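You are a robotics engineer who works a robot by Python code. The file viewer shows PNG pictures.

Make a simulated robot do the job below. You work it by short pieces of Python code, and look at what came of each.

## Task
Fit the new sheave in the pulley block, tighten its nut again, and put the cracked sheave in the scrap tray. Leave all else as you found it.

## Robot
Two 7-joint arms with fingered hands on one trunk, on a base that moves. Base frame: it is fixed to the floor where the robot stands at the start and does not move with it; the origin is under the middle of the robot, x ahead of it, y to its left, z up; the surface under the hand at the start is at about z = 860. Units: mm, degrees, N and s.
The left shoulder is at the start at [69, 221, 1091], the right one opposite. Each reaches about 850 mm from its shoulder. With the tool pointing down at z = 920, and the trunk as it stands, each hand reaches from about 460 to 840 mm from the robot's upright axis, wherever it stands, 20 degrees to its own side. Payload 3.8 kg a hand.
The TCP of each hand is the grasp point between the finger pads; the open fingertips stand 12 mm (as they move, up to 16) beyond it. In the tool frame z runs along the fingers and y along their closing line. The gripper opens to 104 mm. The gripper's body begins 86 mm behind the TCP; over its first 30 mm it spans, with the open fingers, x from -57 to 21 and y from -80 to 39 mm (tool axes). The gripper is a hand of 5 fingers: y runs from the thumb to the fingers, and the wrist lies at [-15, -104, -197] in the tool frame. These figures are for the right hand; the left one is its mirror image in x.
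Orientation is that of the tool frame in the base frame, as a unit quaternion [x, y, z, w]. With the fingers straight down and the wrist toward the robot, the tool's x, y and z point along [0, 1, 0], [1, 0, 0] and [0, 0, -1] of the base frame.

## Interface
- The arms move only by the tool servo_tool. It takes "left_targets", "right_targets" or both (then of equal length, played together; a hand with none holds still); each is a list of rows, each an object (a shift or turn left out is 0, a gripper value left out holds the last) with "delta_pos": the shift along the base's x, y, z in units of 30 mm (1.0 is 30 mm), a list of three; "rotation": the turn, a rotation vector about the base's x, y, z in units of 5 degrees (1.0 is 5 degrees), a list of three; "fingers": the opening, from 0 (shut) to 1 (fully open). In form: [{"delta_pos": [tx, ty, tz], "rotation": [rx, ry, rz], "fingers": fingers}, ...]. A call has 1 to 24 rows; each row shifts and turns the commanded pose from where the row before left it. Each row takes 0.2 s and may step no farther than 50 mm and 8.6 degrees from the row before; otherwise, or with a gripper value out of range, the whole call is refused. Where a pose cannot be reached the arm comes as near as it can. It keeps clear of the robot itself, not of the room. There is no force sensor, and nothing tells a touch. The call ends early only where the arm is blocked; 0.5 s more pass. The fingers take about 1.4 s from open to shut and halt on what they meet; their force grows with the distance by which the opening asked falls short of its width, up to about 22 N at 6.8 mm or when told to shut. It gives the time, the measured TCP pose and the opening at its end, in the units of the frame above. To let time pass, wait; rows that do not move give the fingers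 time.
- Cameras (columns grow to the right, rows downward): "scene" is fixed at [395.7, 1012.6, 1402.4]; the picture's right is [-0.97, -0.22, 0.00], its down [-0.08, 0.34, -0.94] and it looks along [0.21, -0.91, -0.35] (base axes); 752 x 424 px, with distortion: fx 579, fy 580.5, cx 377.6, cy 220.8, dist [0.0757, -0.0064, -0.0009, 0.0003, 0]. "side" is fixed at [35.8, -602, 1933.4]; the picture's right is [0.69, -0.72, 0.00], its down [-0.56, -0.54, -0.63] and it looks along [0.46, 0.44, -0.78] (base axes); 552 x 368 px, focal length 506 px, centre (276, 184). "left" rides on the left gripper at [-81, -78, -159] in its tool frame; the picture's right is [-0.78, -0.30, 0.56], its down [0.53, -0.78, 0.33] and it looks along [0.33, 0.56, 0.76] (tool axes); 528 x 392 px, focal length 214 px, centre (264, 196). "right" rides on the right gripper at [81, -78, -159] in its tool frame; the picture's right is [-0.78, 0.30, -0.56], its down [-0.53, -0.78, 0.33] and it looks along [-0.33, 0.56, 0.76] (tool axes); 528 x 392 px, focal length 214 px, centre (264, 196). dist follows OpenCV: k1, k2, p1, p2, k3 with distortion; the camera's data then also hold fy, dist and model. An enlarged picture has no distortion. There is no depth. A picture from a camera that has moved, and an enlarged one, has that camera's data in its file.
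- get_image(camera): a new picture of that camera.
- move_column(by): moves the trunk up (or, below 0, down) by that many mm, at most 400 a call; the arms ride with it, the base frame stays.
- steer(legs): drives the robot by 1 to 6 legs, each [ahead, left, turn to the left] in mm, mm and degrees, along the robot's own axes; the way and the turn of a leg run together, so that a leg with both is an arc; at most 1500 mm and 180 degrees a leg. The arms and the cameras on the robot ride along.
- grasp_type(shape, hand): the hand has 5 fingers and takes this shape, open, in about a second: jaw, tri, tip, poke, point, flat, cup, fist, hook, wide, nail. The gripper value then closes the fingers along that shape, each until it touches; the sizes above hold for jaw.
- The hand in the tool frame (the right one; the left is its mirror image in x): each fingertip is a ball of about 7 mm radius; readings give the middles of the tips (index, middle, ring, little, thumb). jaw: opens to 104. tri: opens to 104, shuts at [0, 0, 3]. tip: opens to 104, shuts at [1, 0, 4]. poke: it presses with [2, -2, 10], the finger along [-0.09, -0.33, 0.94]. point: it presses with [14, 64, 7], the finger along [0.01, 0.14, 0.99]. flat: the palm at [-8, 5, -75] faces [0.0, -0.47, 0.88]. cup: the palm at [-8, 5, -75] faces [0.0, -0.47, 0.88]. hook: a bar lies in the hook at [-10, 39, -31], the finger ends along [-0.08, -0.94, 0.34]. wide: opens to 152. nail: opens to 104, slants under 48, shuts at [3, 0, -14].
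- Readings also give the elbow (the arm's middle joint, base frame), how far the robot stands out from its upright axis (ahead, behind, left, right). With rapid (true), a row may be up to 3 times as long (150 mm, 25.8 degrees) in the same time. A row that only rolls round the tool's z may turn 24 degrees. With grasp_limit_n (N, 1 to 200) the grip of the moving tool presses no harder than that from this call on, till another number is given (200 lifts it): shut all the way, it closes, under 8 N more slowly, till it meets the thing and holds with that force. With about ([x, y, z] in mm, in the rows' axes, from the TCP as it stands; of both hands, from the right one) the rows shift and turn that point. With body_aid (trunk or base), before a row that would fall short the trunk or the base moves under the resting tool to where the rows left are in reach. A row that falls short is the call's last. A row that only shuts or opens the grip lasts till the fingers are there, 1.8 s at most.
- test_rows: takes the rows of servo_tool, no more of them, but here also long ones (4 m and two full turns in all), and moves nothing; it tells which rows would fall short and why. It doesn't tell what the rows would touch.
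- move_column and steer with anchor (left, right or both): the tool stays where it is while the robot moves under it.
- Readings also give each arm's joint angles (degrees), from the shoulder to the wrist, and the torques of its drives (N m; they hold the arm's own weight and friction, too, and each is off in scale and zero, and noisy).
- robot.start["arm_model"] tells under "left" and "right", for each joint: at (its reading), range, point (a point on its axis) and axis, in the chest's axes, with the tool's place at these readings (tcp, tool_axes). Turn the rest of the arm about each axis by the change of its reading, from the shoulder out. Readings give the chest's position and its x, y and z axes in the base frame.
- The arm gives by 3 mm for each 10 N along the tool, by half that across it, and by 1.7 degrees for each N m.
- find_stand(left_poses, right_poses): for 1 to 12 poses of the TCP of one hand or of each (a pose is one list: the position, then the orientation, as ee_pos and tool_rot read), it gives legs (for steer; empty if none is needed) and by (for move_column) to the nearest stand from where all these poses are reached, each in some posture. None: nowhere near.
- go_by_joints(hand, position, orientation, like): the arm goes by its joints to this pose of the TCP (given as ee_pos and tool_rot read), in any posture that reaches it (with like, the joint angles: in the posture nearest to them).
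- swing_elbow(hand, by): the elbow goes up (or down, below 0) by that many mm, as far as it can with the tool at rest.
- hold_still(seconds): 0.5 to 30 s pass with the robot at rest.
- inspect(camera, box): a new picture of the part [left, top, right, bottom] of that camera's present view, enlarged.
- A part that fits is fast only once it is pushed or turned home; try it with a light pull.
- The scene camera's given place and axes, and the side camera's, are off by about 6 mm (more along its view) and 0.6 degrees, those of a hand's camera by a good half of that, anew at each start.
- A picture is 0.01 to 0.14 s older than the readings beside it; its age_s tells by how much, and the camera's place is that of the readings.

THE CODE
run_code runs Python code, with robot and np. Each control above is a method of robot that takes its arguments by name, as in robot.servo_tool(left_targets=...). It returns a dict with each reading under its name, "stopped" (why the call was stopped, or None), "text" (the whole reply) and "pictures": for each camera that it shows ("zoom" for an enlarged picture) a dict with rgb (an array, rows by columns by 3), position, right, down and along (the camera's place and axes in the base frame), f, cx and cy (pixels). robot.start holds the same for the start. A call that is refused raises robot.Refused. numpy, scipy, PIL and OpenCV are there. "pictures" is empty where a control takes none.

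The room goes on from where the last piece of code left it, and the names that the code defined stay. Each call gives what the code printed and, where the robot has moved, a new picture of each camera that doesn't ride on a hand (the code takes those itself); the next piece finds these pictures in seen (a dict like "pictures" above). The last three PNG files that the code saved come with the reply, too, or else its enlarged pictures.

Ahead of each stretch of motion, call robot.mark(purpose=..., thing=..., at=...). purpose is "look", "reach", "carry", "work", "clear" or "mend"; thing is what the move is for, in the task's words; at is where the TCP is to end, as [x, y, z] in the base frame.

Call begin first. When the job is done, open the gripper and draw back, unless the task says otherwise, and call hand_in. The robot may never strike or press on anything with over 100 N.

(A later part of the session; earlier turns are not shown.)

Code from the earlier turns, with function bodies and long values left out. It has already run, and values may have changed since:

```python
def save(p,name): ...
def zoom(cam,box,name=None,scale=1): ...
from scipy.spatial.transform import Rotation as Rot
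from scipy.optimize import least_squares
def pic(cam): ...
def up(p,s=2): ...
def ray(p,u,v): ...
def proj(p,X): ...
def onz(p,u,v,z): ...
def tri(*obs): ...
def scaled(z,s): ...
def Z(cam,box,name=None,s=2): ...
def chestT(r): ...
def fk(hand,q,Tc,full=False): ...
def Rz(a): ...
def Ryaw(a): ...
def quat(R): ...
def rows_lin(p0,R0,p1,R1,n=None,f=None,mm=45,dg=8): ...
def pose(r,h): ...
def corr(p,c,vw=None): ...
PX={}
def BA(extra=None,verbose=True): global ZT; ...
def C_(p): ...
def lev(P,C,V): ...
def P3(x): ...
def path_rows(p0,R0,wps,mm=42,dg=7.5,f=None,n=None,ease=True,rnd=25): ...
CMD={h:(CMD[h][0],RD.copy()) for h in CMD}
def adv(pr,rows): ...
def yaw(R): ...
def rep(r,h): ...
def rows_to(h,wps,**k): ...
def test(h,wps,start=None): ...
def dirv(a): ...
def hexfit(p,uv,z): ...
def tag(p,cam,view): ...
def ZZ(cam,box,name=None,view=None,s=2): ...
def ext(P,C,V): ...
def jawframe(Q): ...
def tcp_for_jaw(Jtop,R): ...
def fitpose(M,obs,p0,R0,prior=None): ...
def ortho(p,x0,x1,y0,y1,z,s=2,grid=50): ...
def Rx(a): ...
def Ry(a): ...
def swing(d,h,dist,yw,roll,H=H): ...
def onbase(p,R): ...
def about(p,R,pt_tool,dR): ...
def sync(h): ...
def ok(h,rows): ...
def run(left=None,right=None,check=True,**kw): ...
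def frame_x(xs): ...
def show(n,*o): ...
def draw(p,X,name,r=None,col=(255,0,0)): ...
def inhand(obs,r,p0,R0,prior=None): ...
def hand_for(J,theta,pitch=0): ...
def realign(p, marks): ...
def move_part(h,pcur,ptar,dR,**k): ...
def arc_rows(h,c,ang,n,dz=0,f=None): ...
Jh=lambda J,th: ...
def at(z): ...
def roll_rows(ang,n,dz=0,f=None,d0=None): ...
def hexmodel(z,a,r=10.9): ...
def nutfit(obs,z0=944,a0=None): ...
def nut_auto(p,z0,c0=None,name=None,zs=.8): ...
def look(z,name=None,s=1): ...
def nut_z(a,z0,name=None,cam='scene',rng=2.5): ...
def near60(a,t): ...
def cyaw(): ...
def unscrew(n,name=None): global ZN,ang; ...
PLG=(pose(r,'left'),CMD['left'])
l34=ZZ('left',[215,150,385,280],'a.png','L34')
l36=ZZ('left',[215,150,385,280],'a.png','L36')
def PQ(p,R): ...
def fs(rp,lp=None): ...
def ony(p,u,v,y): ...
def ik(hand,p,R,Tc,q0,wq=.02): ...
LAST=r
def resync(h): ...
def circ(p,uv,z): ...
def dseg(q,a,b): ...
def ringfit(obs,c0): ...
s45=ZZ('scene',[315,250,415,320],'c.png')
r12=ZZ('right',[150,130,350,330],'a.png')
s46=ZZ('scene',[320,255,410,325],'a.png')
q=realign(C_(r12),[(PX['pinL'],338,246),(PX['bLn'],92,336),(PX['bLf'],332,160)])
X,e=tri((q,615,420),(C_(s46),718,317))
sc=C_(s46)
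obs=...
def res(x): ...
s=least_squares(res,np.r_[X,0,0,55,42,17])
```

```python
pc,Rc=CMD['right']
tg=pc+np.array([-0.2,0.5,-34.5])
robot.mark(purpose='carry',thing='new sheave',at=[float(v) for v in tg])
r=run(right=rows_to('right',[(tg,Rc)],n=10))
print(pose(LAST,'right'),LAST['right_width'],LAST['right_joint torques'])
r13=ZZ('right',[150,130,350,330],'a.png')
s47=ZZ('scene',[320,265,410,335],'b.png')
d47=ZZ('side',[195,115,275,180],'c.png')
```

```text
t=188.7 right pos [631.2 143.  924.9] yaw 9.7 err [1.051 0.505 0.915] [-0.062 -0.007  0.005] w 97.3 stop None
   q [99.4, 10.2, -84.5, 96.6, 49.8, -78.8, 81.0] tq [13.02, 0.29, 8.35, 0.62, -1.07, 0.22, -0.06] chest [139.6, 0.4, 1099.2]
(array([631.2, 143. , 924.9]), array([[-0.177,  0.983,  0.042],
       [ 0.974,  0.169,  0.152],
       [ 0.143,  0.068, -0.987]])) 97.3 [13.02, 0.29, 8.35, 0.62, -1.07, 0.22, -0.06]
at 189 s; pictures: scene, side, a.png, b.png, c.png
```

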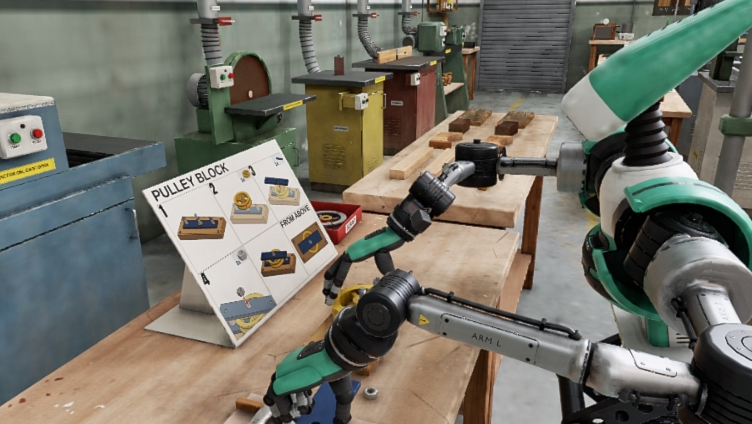

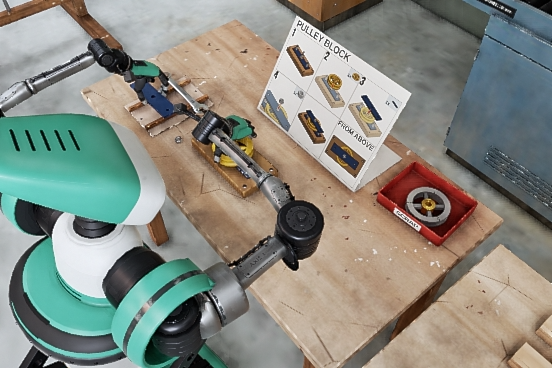

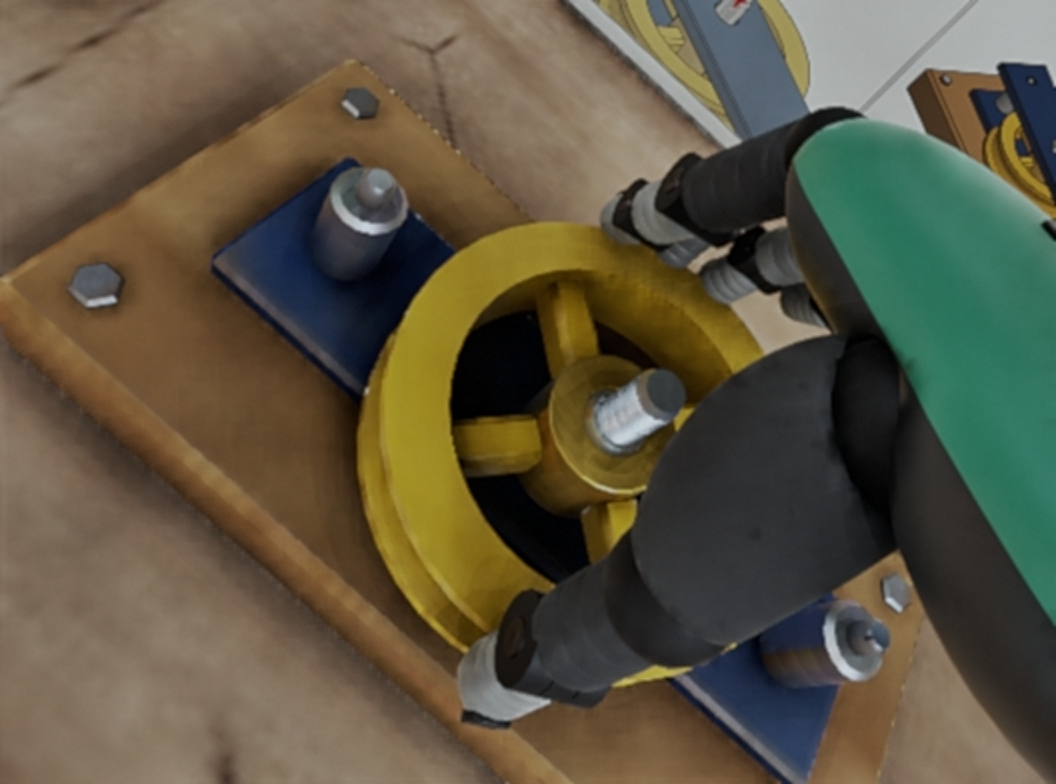

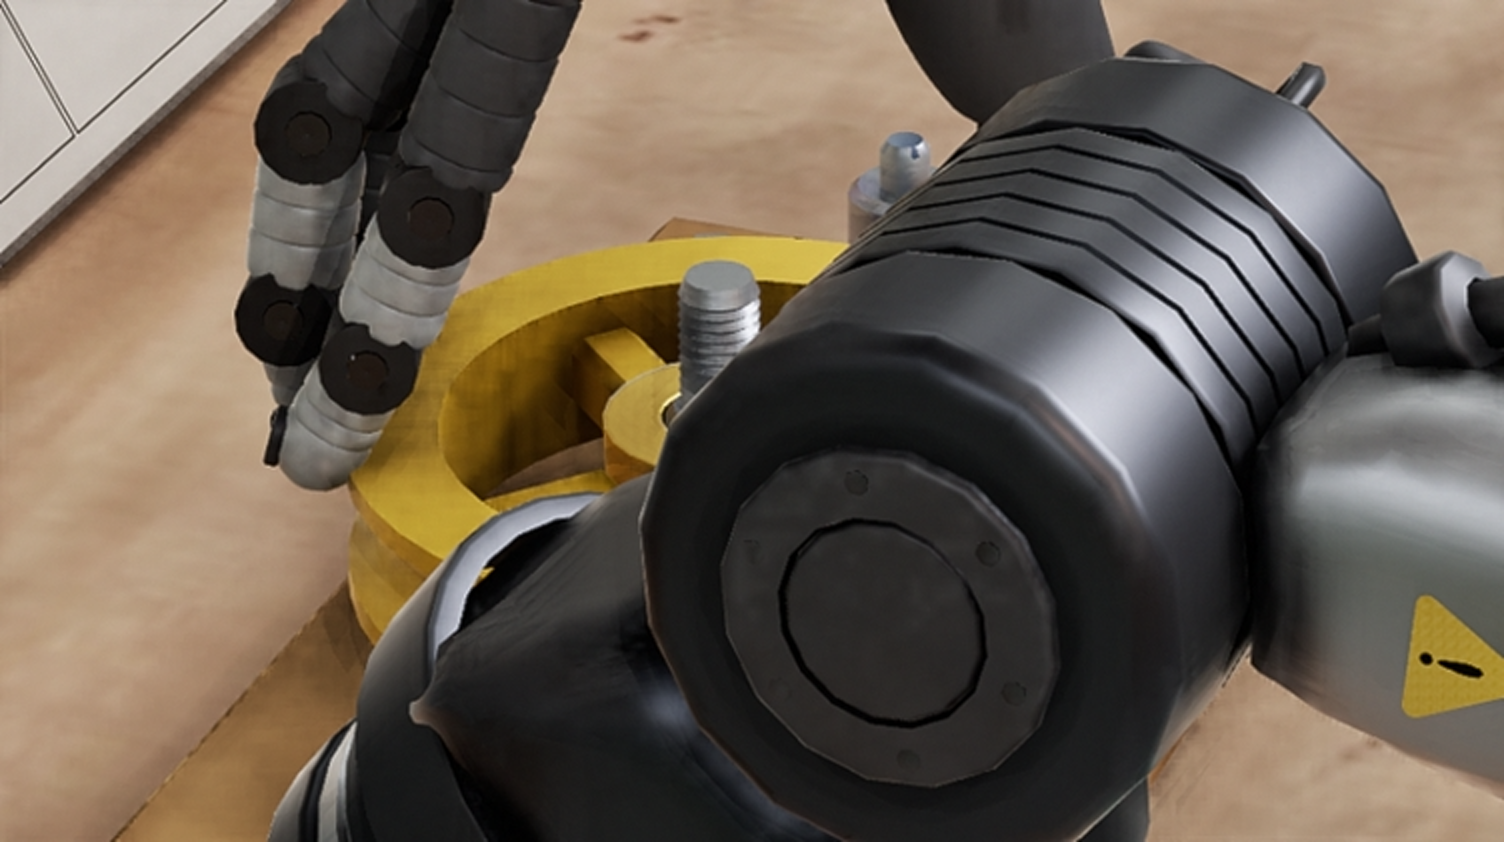

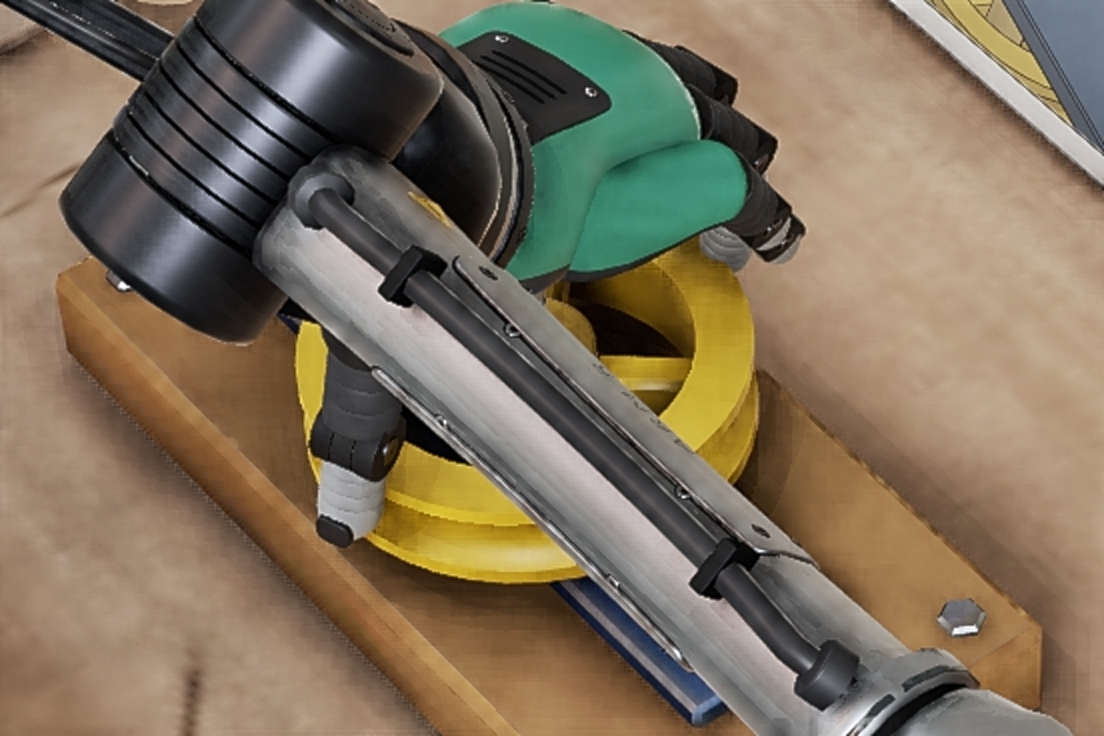

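```python
def T(h,wps):
    rows=[];p,R=CMD[h]
    for w in wps:
        rows+=rows_lin(p,R,w[0],w[1],n=1);p,R=P3(w[0]),w[1]
    t=robot.test_rows(**{h+'_targets':rows})['text'];print(t[:900]);print('--')
R7=Ryaw(-7)
T('left',[((612,455,985),R7),((633,134,985),R7),((633,134,932),R7),((633,134,990),R7),((575,311,930),R7),((575,311,872),R7),((575,311,970),R7),((633,136,970),R7),((633,136,950),R7)])
T('left',[((633,136,950),R7),((633,136,950),Ryaw(60)),((633,136,950),Ryaw(103)),((633,136,945),Ryaw(0)),((633,136,945),Ryaw(-85))])
T('left',[((704,436,950),R7),((704,436,886),Ryaw(-5.5)),((704,436,990),Ryaw(-5.5)),hand_for(at(990),140),hand_for(at(941.5),210),hand_for(at(941.5),158),hand_for(at(941.5),120)])
T('right',[(CMD['right'][0]+[0,0,65],CMD['right'][1]),((560,-60,1030),Ryaw(10)),((560,-250,1030),Ryaw(0))])
print(robot.start['right_ee_pos'],robot.start['left_ee_pos'],robot.start['right_tool_rot'])
```

```text
left hand would fall short: row 3 (row 3: the arm would meet the other arm; short by 9.0 mm and 0.0 degrees; another posture of the arm reaches the last pose; with body_aid the robot looks for a place from which the rows are in reach)
left fingertips at the last pose, as now bent (base frame): [[660.0, 124.0, 946.0], [662.0, 141.0, 946.0], [632.0, 161.0, 1015.0], [633.0, 173.0, 1021.0], [601.0, 139.0, 947.0]]
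--
left hand would fall short: row 2, 3, 4 (row 2: the arm would meet the other arm; short by 0.0 mm and 64.0 degrees; another posture of the arm reaches the last pose; with body_aid the robot looks for a place from which the rows are in reach)
left fingertips at the last pose, as now bent (base frame): [[626.0, 107.0, 941.0], [644.0, 109.0, 941.0], [658.0, 142.0, 1010.0], [669.0, 144.0, 1016.0], [629.0, 168.0, 942.0]]
--
left hand would fall short: row 5, 6, 7 (row 5: the arm would meet the other arm; short by 113.0 mm and 66.0 degrees; another posture of the arm reaches the last pose; with body_aid the robot looks for a place from which the rows are in reach)
left fingertips at the last pose, as now bent (base frame): [[614.0, 225.0, 938.0], [604.0, 240.0, 937.0], [566.0, 240.0, 1004.0], [559.0, 250.0, 1010.0], [558.0, 201.0, 937.0]]
--
every row is in reach
right fingertips at the last pose, as now bent (base frame): [[618.0, -243.0, 1027.0], [620.0, -260.0, 1025.0], [617.0, -277.0, 1029.0], [614.0, -292.0, 1047.0], [501.0, -250.0, 1029.0]]
--
[401.4, -281.5, 1036.4] [478.4, 130.0, 1078.6] [0.707, 0.707, -0.001, 0.0]
at 189 s; pictures: scene, side
```

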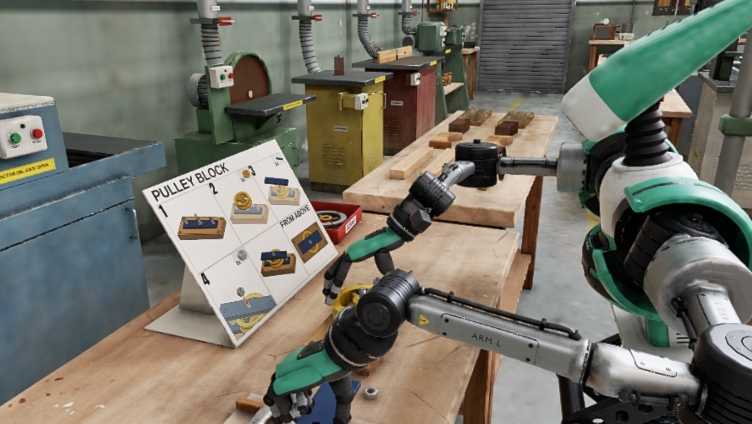

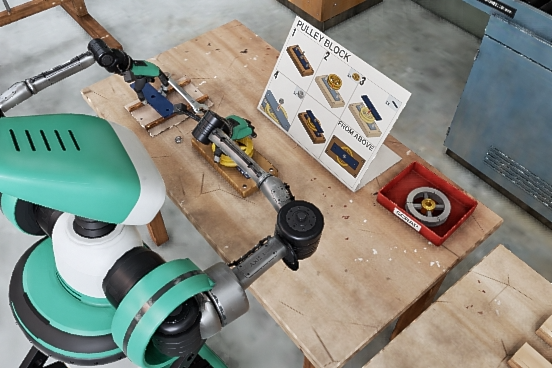

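```python
pc,Rc=CMD['right']
robot.mark(purpose='clear',thing='new sheave',at=[520,-270,1035])
r=run(right=[{'fingers':0.84}])
rows=rows_to('right',[(pc+[0,0,70],Rc),((560,-60,1030),Ryaw(5)),((520,-270,1035),Ryaw(0))],mm=42,rnd=35)
r=run(right=rows)
s48=ZZ('scene',[320,265,410,335],'b.png')
d48=ZZ('side',[195,115,275,180],'c.png')
T('left',[((612,455,985),R7),((633,134,985),R7),((633,134,932),R7),((633,134,990),R7),((575,311,930),R7),((575,311,872),R7),((575,311,970),R7),((633,136,970),R7),((633,136,950),R7)])
T('left',[((633,136,950),R7),((633,136,950),Ryaw(60)),((633,136,950),Ryaw(103)),((633,136,945),Ryaw(0)),((633,136,945),Ryaw(-85))])
T('left',[((704,436,950),R7),((704,436,886),Ryaw(-5.5)),((704,436,990),Ryaw(-5.5)),hand_for(at(990),140),hand_for(at(941.5),210),hand_for(at(941.5),158),hand_for(at(941.5),120)])
```

```text
t=193.9 right pos [630.9 143.2 925.1] yaw 9.7 err [0.751 0.705 1.115] [-0.223 -0.021  0.   ] w 122.1 stop None
   q [99.4, 10.0, -84.5, 96.5, 49.8, -78.9, 81.0] tq [11.79, -0.24, 7.11, 0.46, -0.76, 0.22, -0.07] chest [139.2, 0.2, 1099.3]
t=197.0 right pos [ 520.6 -268.8 1035.5] yaw -0.1 err [0.6 1.2 0.5] [-0.243 -0.081 -0.081] w 122.1 stop None
   q [100.8, 88.1, -58.4, 137.3, 84.4, -86.6, 49.1] tq [4.34, 0.51, 5.11, -1.65, -0.61, 0.43, -0.02] chest [138.5, -1.4, 1100.6]
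every row is in reach
left fingertips at the last pose, as now bent (base frame): [[660.0, 124.0, 946.0], [662.0, 141.0, 946.0], [632.0, 161.0, 1015.0], [633.0, 173.0, 1021.0], [601.0, 140.0, 947.0]]
--
every row is in reach
left fingertips at the last pose, as now bent (base frame): [[626.0, 107.0, 941.0], [644.0, 109.0, 941.0], [658.0, 142.0, 1010.0], [669.0, 144.0, 1016.0], [630.0, 168.0, 942.0]]
--
every row is in reach
left fingertips at the last pose, as now bent (base frame): [[614.0, 225.0, 938.0], [604.0, 240.0, 937.0], [566.0, 240.0, 1004.0], [559.0, 250.0, 1010.0], [557.0, 202.0, 937.0]]
--
at 197 s; pictures: scene, side, b.png, c.png
```

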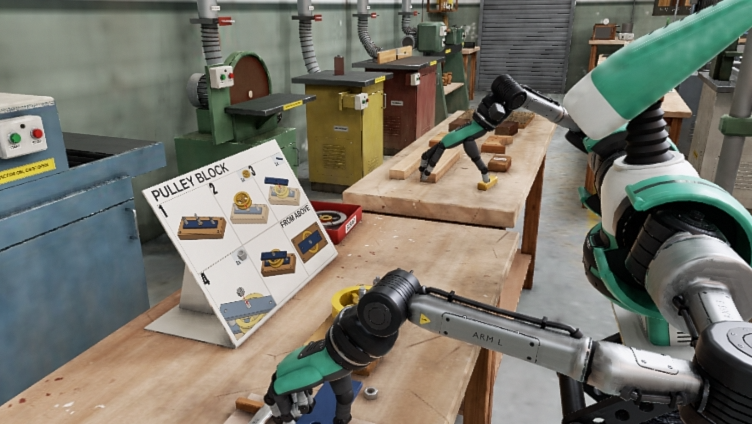

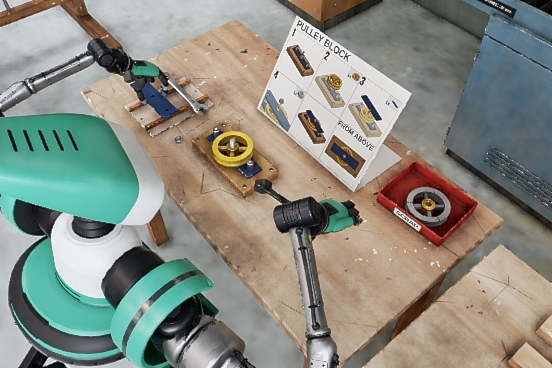

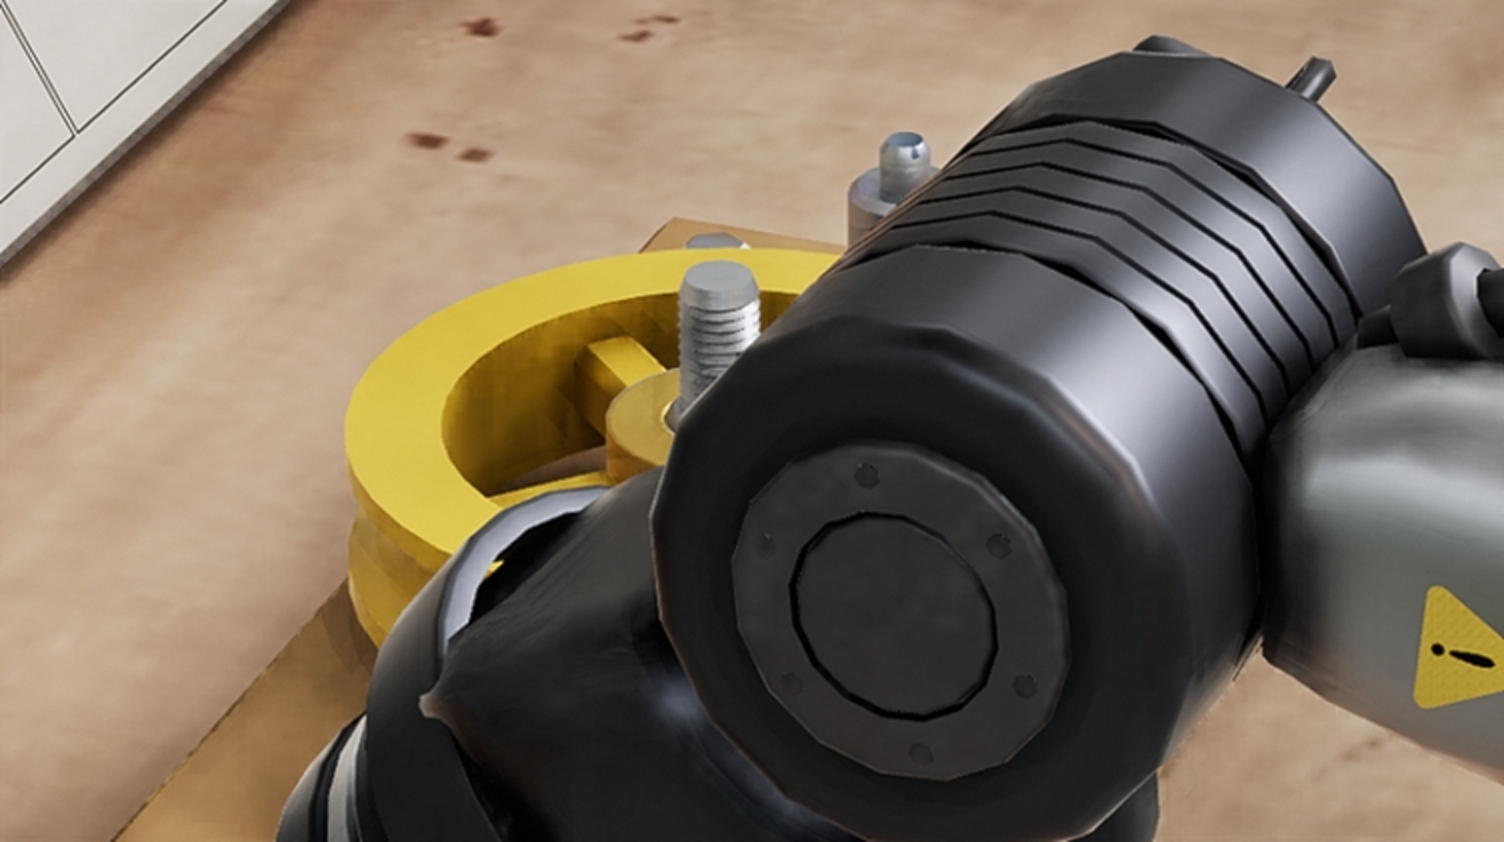

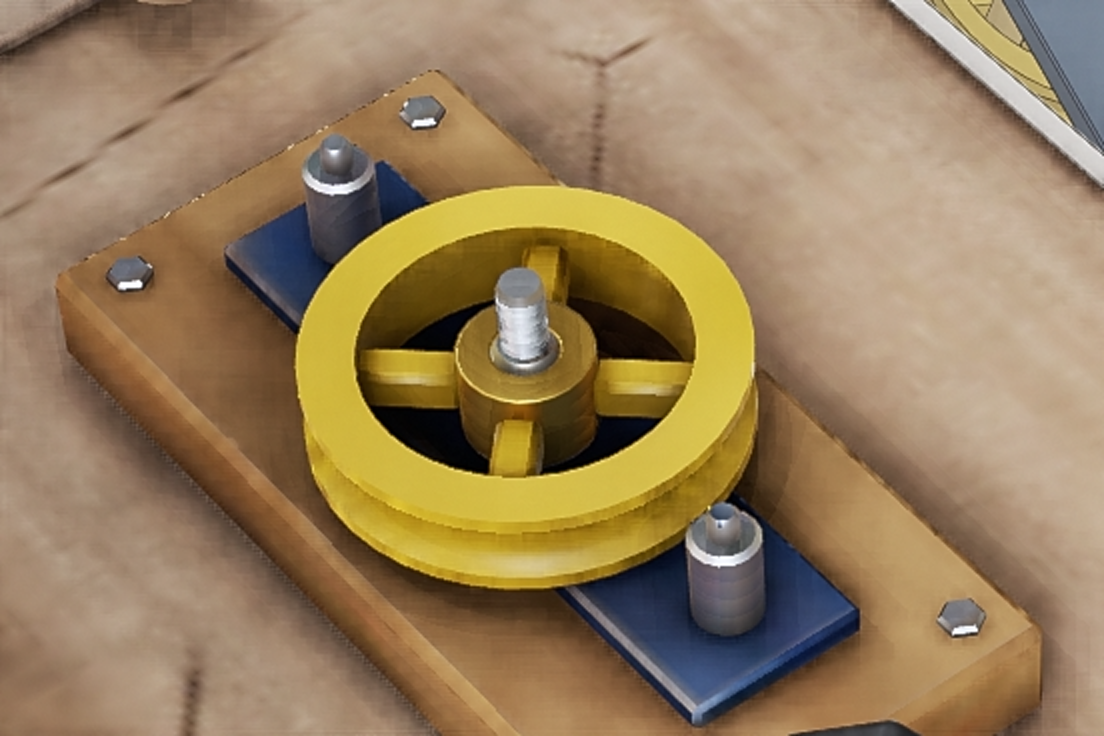

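```python
sc=C_(s48);sd=C_(d48)
obs=[(sc,'o',[(650,250),(500,282),(390,350),(346,430),(380,515),(440,555),(800,250)]),
     (sc,'i',[(660,294),(520,332),(443,420),(470,482),(780,293)]),
     (sd,'o',[(525,186),(297,360),(520,522),(754,350),(370,230),(680,226),(360,470),(690,465)]),
     (sd,'i',[(526,227),(356,355),(525,477),(695,352)])]
s=least_squares(res,np.r_[633,136,924,0,0,55,42,17]);print(s.x,np.degrees(s.x[3:5]),np.round(s.fun,1))
l38=ZZ('left',[215,150,385,280],'a.png')
save(l36['rgb'],'b.png');save(l34['rgb'],'c.png')
print(pose(LAST,'left'),LAST['left_width'])
```

```text
[633.152 135.869 923.602   0.007   0.002  55.046  40.674  17.   ] [0.394 0.1  ] [ 0.5  0.8 -0.7 -0.6  0.5  0.6 -0.2  0.   0.4 -0.2 -0.4 -0.4 -0.2 -0.5  0.4 -0.3  1.3 -0.7 -1.3  0.3  0.1 -0.2  0.7 -0.1]
(array([611.9, 455.3, 918.7]), array([[ 0.121,  0.993, -0.001],
       [ 0.993, -0.121, -0.008],
       [-0.008,  0.001, -1.   ]])) 40.6
at 197 s; pictures: a.png, b.png, c.png
```

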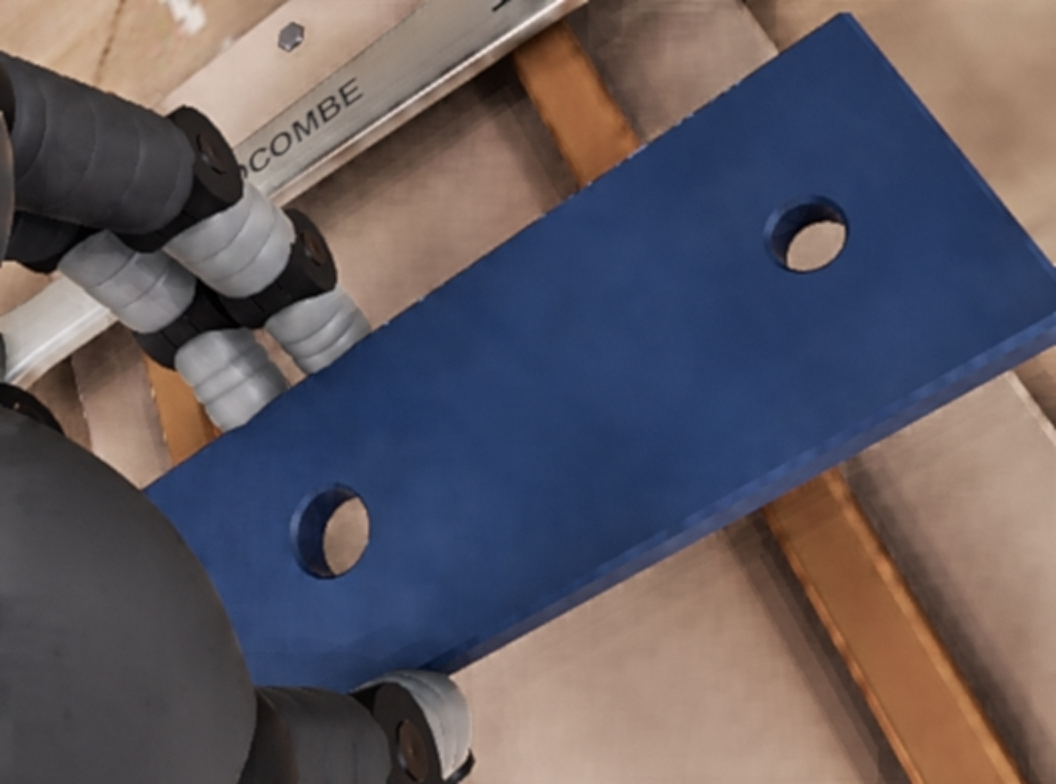

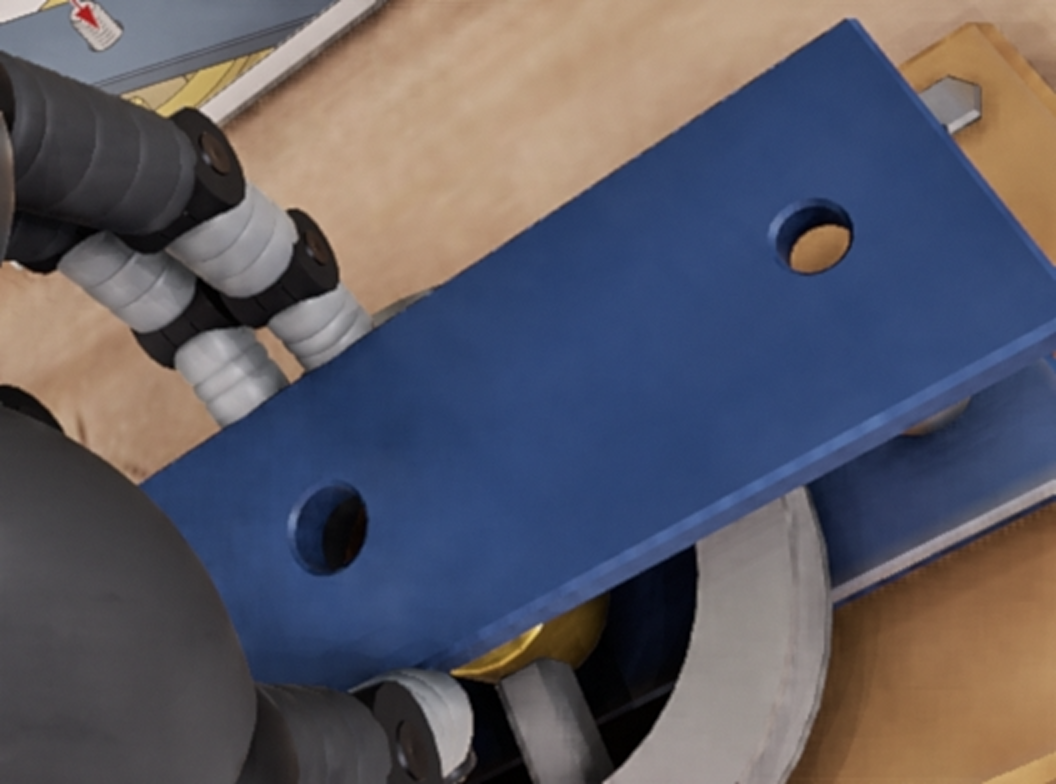

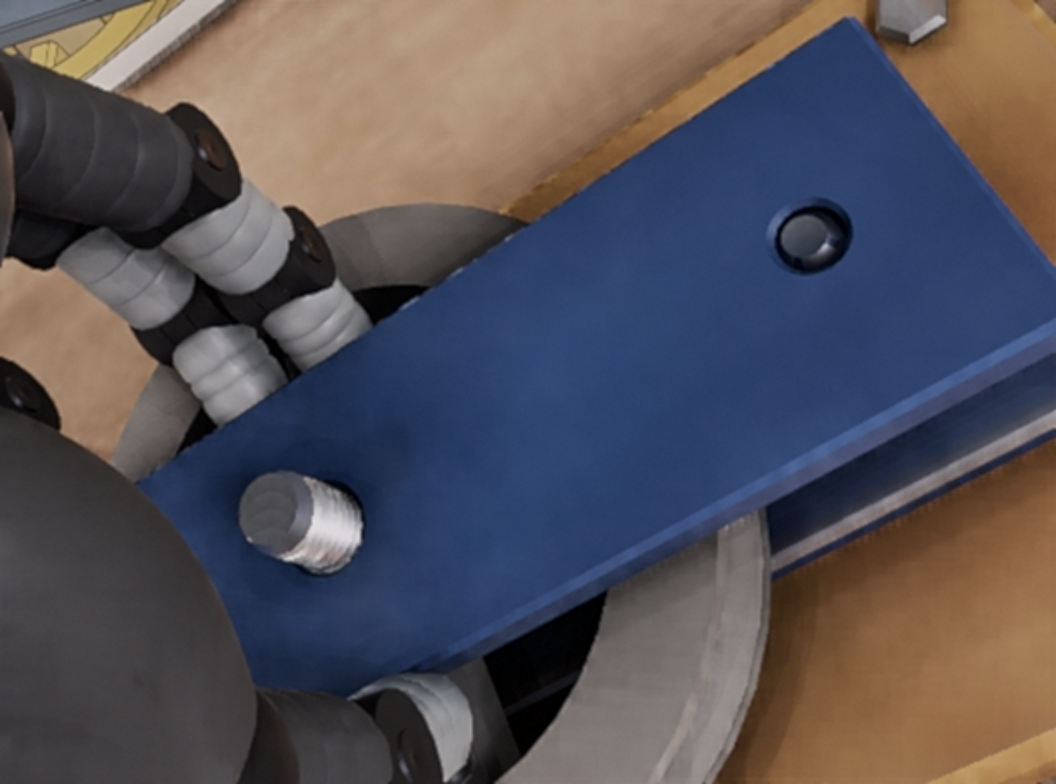

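```python
pc,Rc=CMD['left']
tg=np.array([633.3,133.8,961.0])
robot.mark(purpose='carry',thing='top plate of the pulley block',at=[633.5,133.9,932.2])
Rg=PLG[1][1]
rows=rows_to('left',[(pc+[2,-20,62],Rg),((633.3,140,983),Rg),(tg,Rg)],mm=34,rnd=30)
r=run(left=rows)
l39=ZZ('left',[215,150,385,280],'a.png')
s49=ZZ('scene',[320,265,410,335],'b.png')
d49=ZZ('side',[195,110,275,175],'c.png')
```

```text
t=200.0 left pos [632.  132.4 962. ] yaw -7.1 err [-1.3 -1.4  1. ] [-0.485  0.029 -0.157] w 40.7 stop None
   q [120.7, 54.9, -99.4, 119.7, 70.3, -70.7, 62.6] tq [14.15, -2.05, 9.86, -1.93, -0.8, 1.1, -0.13] chest [138.8, 0.4, 1102.4]
at 200 s; pictures: scene, side, a.png, b.png, c.png
```

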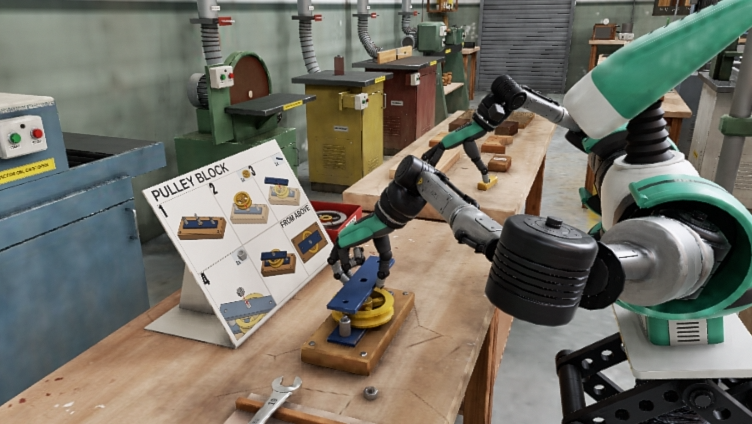

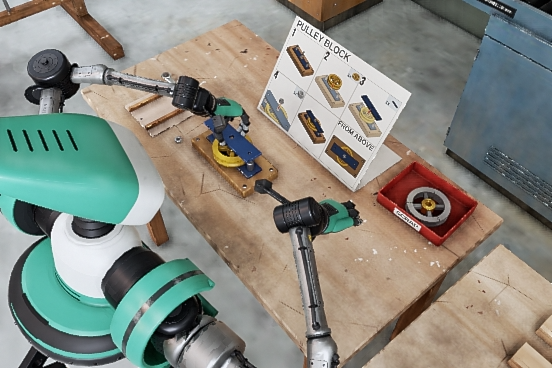

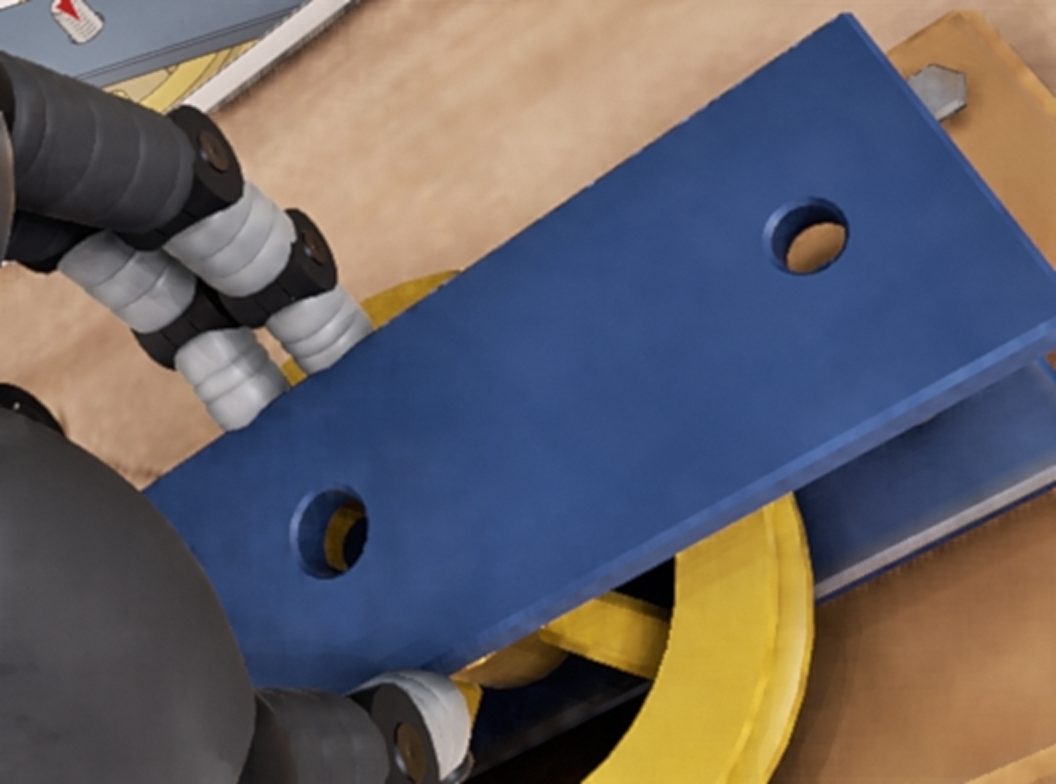

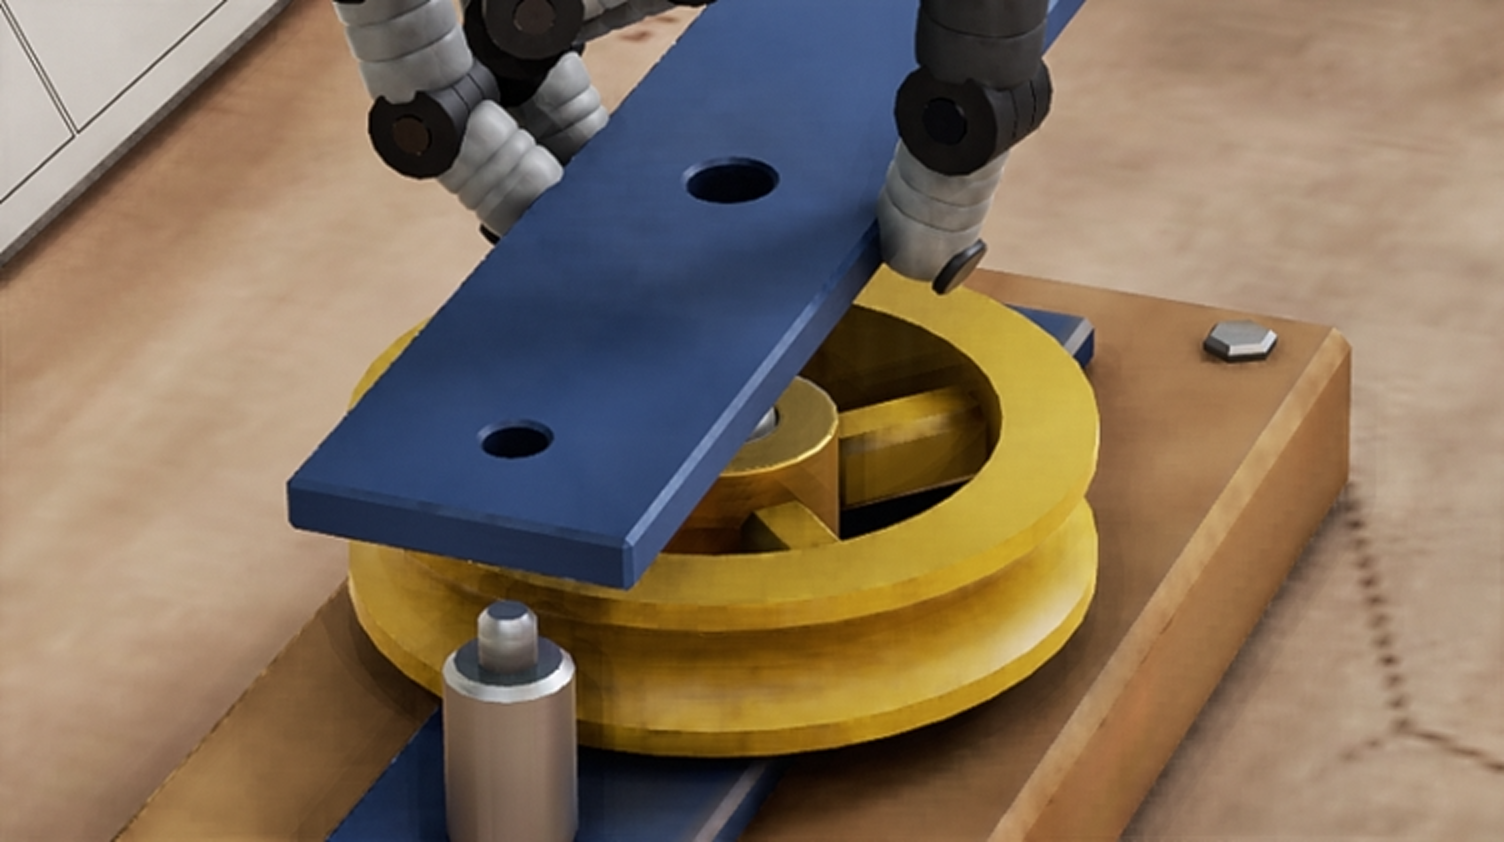

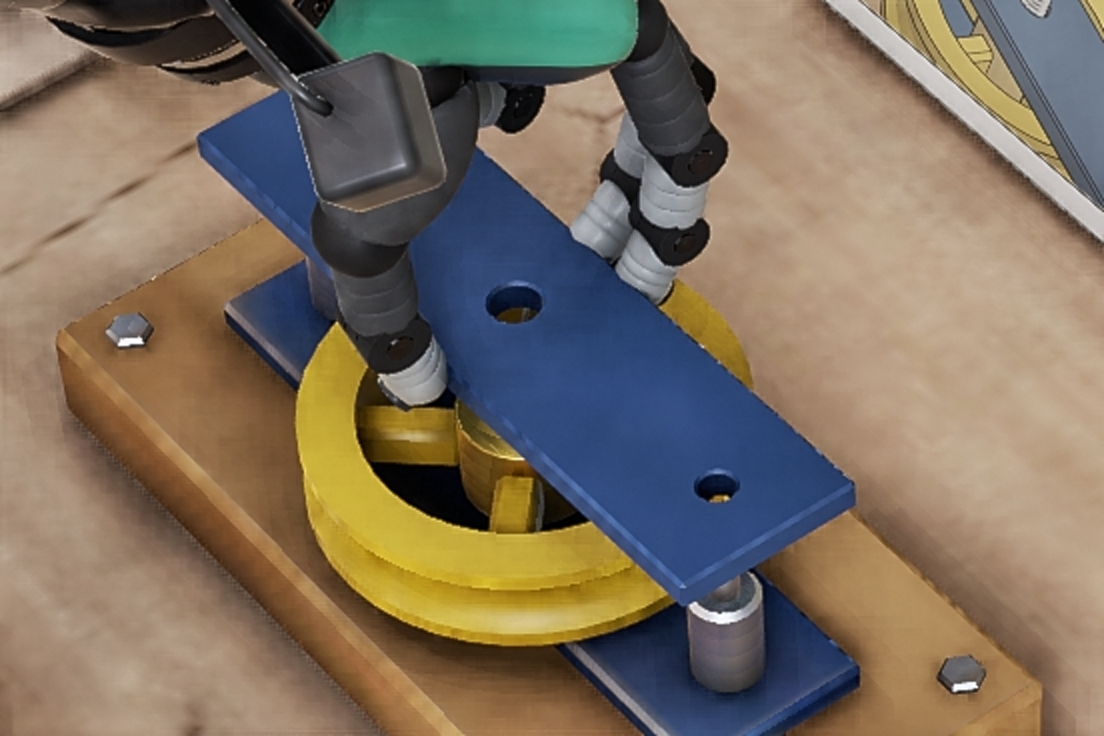

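```python
sc=C_(s49);sd=C_(d49);lf=C_(l39)
print('landmarks: scene pinL',proj(sc,PX['pinL']),'(507,609) bRn',proj(sc,PX['bRn']),'(1241,333) side bLn',proj(sd,PX['bLn']),'(129,327) bRn',proj(sd,PX['bRn']),'(961,671) left bRf',proj(lf,PX['bRf']),'(940,89)')
print('stud in s48',proj(C_(s48),PX['stud']),'(720,276)  in d48',proj(C_(d48),PX['stud']),'(519,281)')
Hc,e=tri((sc,731,180),(sd,514,302),(lf,329,531));print(Hc,e)
print(tri((sc,731,180),(sd,514,302)))
Hr,e=tri((sd,717,485),(lf,806,236));print(Hr,e)
print('L hole',onz(sc,515,439,Hc[2]),onz(sc,515,439,Hc[2]+.5), 'R hole side',onz(sd,717,485,Hc[2]))
# left cam only: compare with the seated picture
for nm,p,uv in(('l34',l34,[(326,527),(809,236)]),('l39',l39,[(329,531),(806,236)])):
    pp=C_(p);z=932.7 if nm=='l34' else Hc[2]
    print(nm,[onz(pp,u,v,z) for u,v in uv])
```

```text
landmarks: scene pinL [[506.87  611.006]] (507,609) bRn [[1241.43   335.174]] (1241,333) side bLn [[128.142 328.159]] (129,327) bRn [[658.555 858.711]] (961,671) left bRf [[932.335  94.441]] (940,89)
stud in s48 [[718.49  274.395]] (720,276)  in d48 [[519.62 281.85]] (519,281)
[631.747 134.114 961.241] [0.1, 0.3, 0.4]
(array([631.611, 134.436, 961.298]), [0.0, 0.0])
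[622.032  56.502 964.629] [0.0, 0.0]
L hole [639.849 216.72  961.241] [639.575 217.617 961.741] R hole side [624.082  58.804 961.241]
l34 [array([632.348, 134.837, 932.7  ]), array([623.187,  57.413, 932.7  ])]
l39 [array([631.963, 133.794, 961.241]), array([623.668,  56.374, 961.241])]
at 200 s; pictures: none, as the robot has not moved
```

```python
PM={'C':[0,0,0],'HL':[0,78,0],'HR':[0,-78,0],'Lf':[24,98,-.5],'Ln':[-24,98,-.5],'Rn':[-24,-98,-.5],'Rf':[24,-98,-.5]}
def platefit(obs,z0=960):
    def res(x):
        R=Rot.from_euler('ZYX',x[3:],degrees=True).as_matrix()
        return np.concatenate([(proj(p,x[:3]+R@P3(PM[k]))[0]-[u,v])*np.linalg.norm(p['position']-x[:3])/p['f'] for p,k,u,v in obs])
    s=least_squares(res,[633,136,z0,-7,0,0]);print(s.x,np.round(s.fun,1));return s.x
xp=platefit([(sc,'C',731,180),(sc,'HL',515,439),(sc,'Lf',288,484),(sc,'Ln',629,543),(sd,'C',514,302),(sd,'HR',717,485),(sd,'Ln',197,137),(sd,'Rn',682,588),(sd,'Rf',855,485),(lf,'C',329,531),(lf,'HR',806,236),(lf,'Rf',845,12)])
```

```text
[631.676 134.131 961.292  -6.981  -0.55   -2.153] [ 0.  -0.1  0.3 -0.   0.5 -0.1 -0.5  0.6  0.3  0.1 -0.1  0.1 -0.1 -0.7  0.9 -0.2 -0.2 -0.1 -0.2  0.4 -0.2  0.3  0.7 -0.2]
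at 200 s; pictures: none, as the robot has not moved
```

```python
Rp=Rot.from_euler('ZYX',xp[3:],degrees=True).as_matrix()
dR=Rz(-6.9)@Rp.T
w=move_part('left',xp[:3],[633.3,135.8,956.0],dR)
r=run(left=rows_to('left',[w],n=3))
l40=ZZ('left',[215,150,385,280],'a.png')
s50=ZZ('scene',[320,265,410,335],'b.png')
d50=ZZ('side',[195,110,275,175],'c.png')
for nm,p in(('l',l40),('s',s50),('d',d50)):
    print(nm,{k:np.round(proj(C_(p),P3([633.3,135.8,956])+Rz(-6.9)@P3(v))[0]).tolist() for k,v in PM.items()})
```

```text
t=201.1 left pos [636.  134.3 957. ] yaw -6.9 err [ 1.07  -1.144  1.361] [ 0.005 -0.011 -0.086] w 40.7 stop None
   q [120.6, 53.4, -100.1, 119.0, 69.3, -72.2, 62.4] tq [14.45, -2.34, 9.93, -1.83, -0.82, 0.98, -0.11] chest [138.7, 0.2, 1102.4]
l {'C': [321.0, 533.0], 'HL': [-28.0, 752.0], 'HR': [796.0, 235.0], 'Lf': [-118.0, 669.0], 'Ln': [-83.0, 945.0], 'Rn': [1074.0, 302.0], 'Rf': [841.0, 7.0]}
s {'C': [718.0, 216.0], 'HL': [503.0, 459.0], 'HR': [905.0, 4.0], 'Lf': [277.0, 501.0], 'Ln': [611.0, 562.0], 'Rn': [1095.0, -22.0], 'Rf': [806.0, -65.0]}
d {'C': [517.0, 311.0], 'HL': [326.0, 131.0], 'HR': [719.0, 502.0], 'Lf': [360.0, 44.0], 'Ln': [197.0, 132.0], 'Rn': [688.0, 605.0], 'Rf': [856.0, 504.0]}
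at 201 s; pictures: scene, side, a.png, b.png, c.png
```

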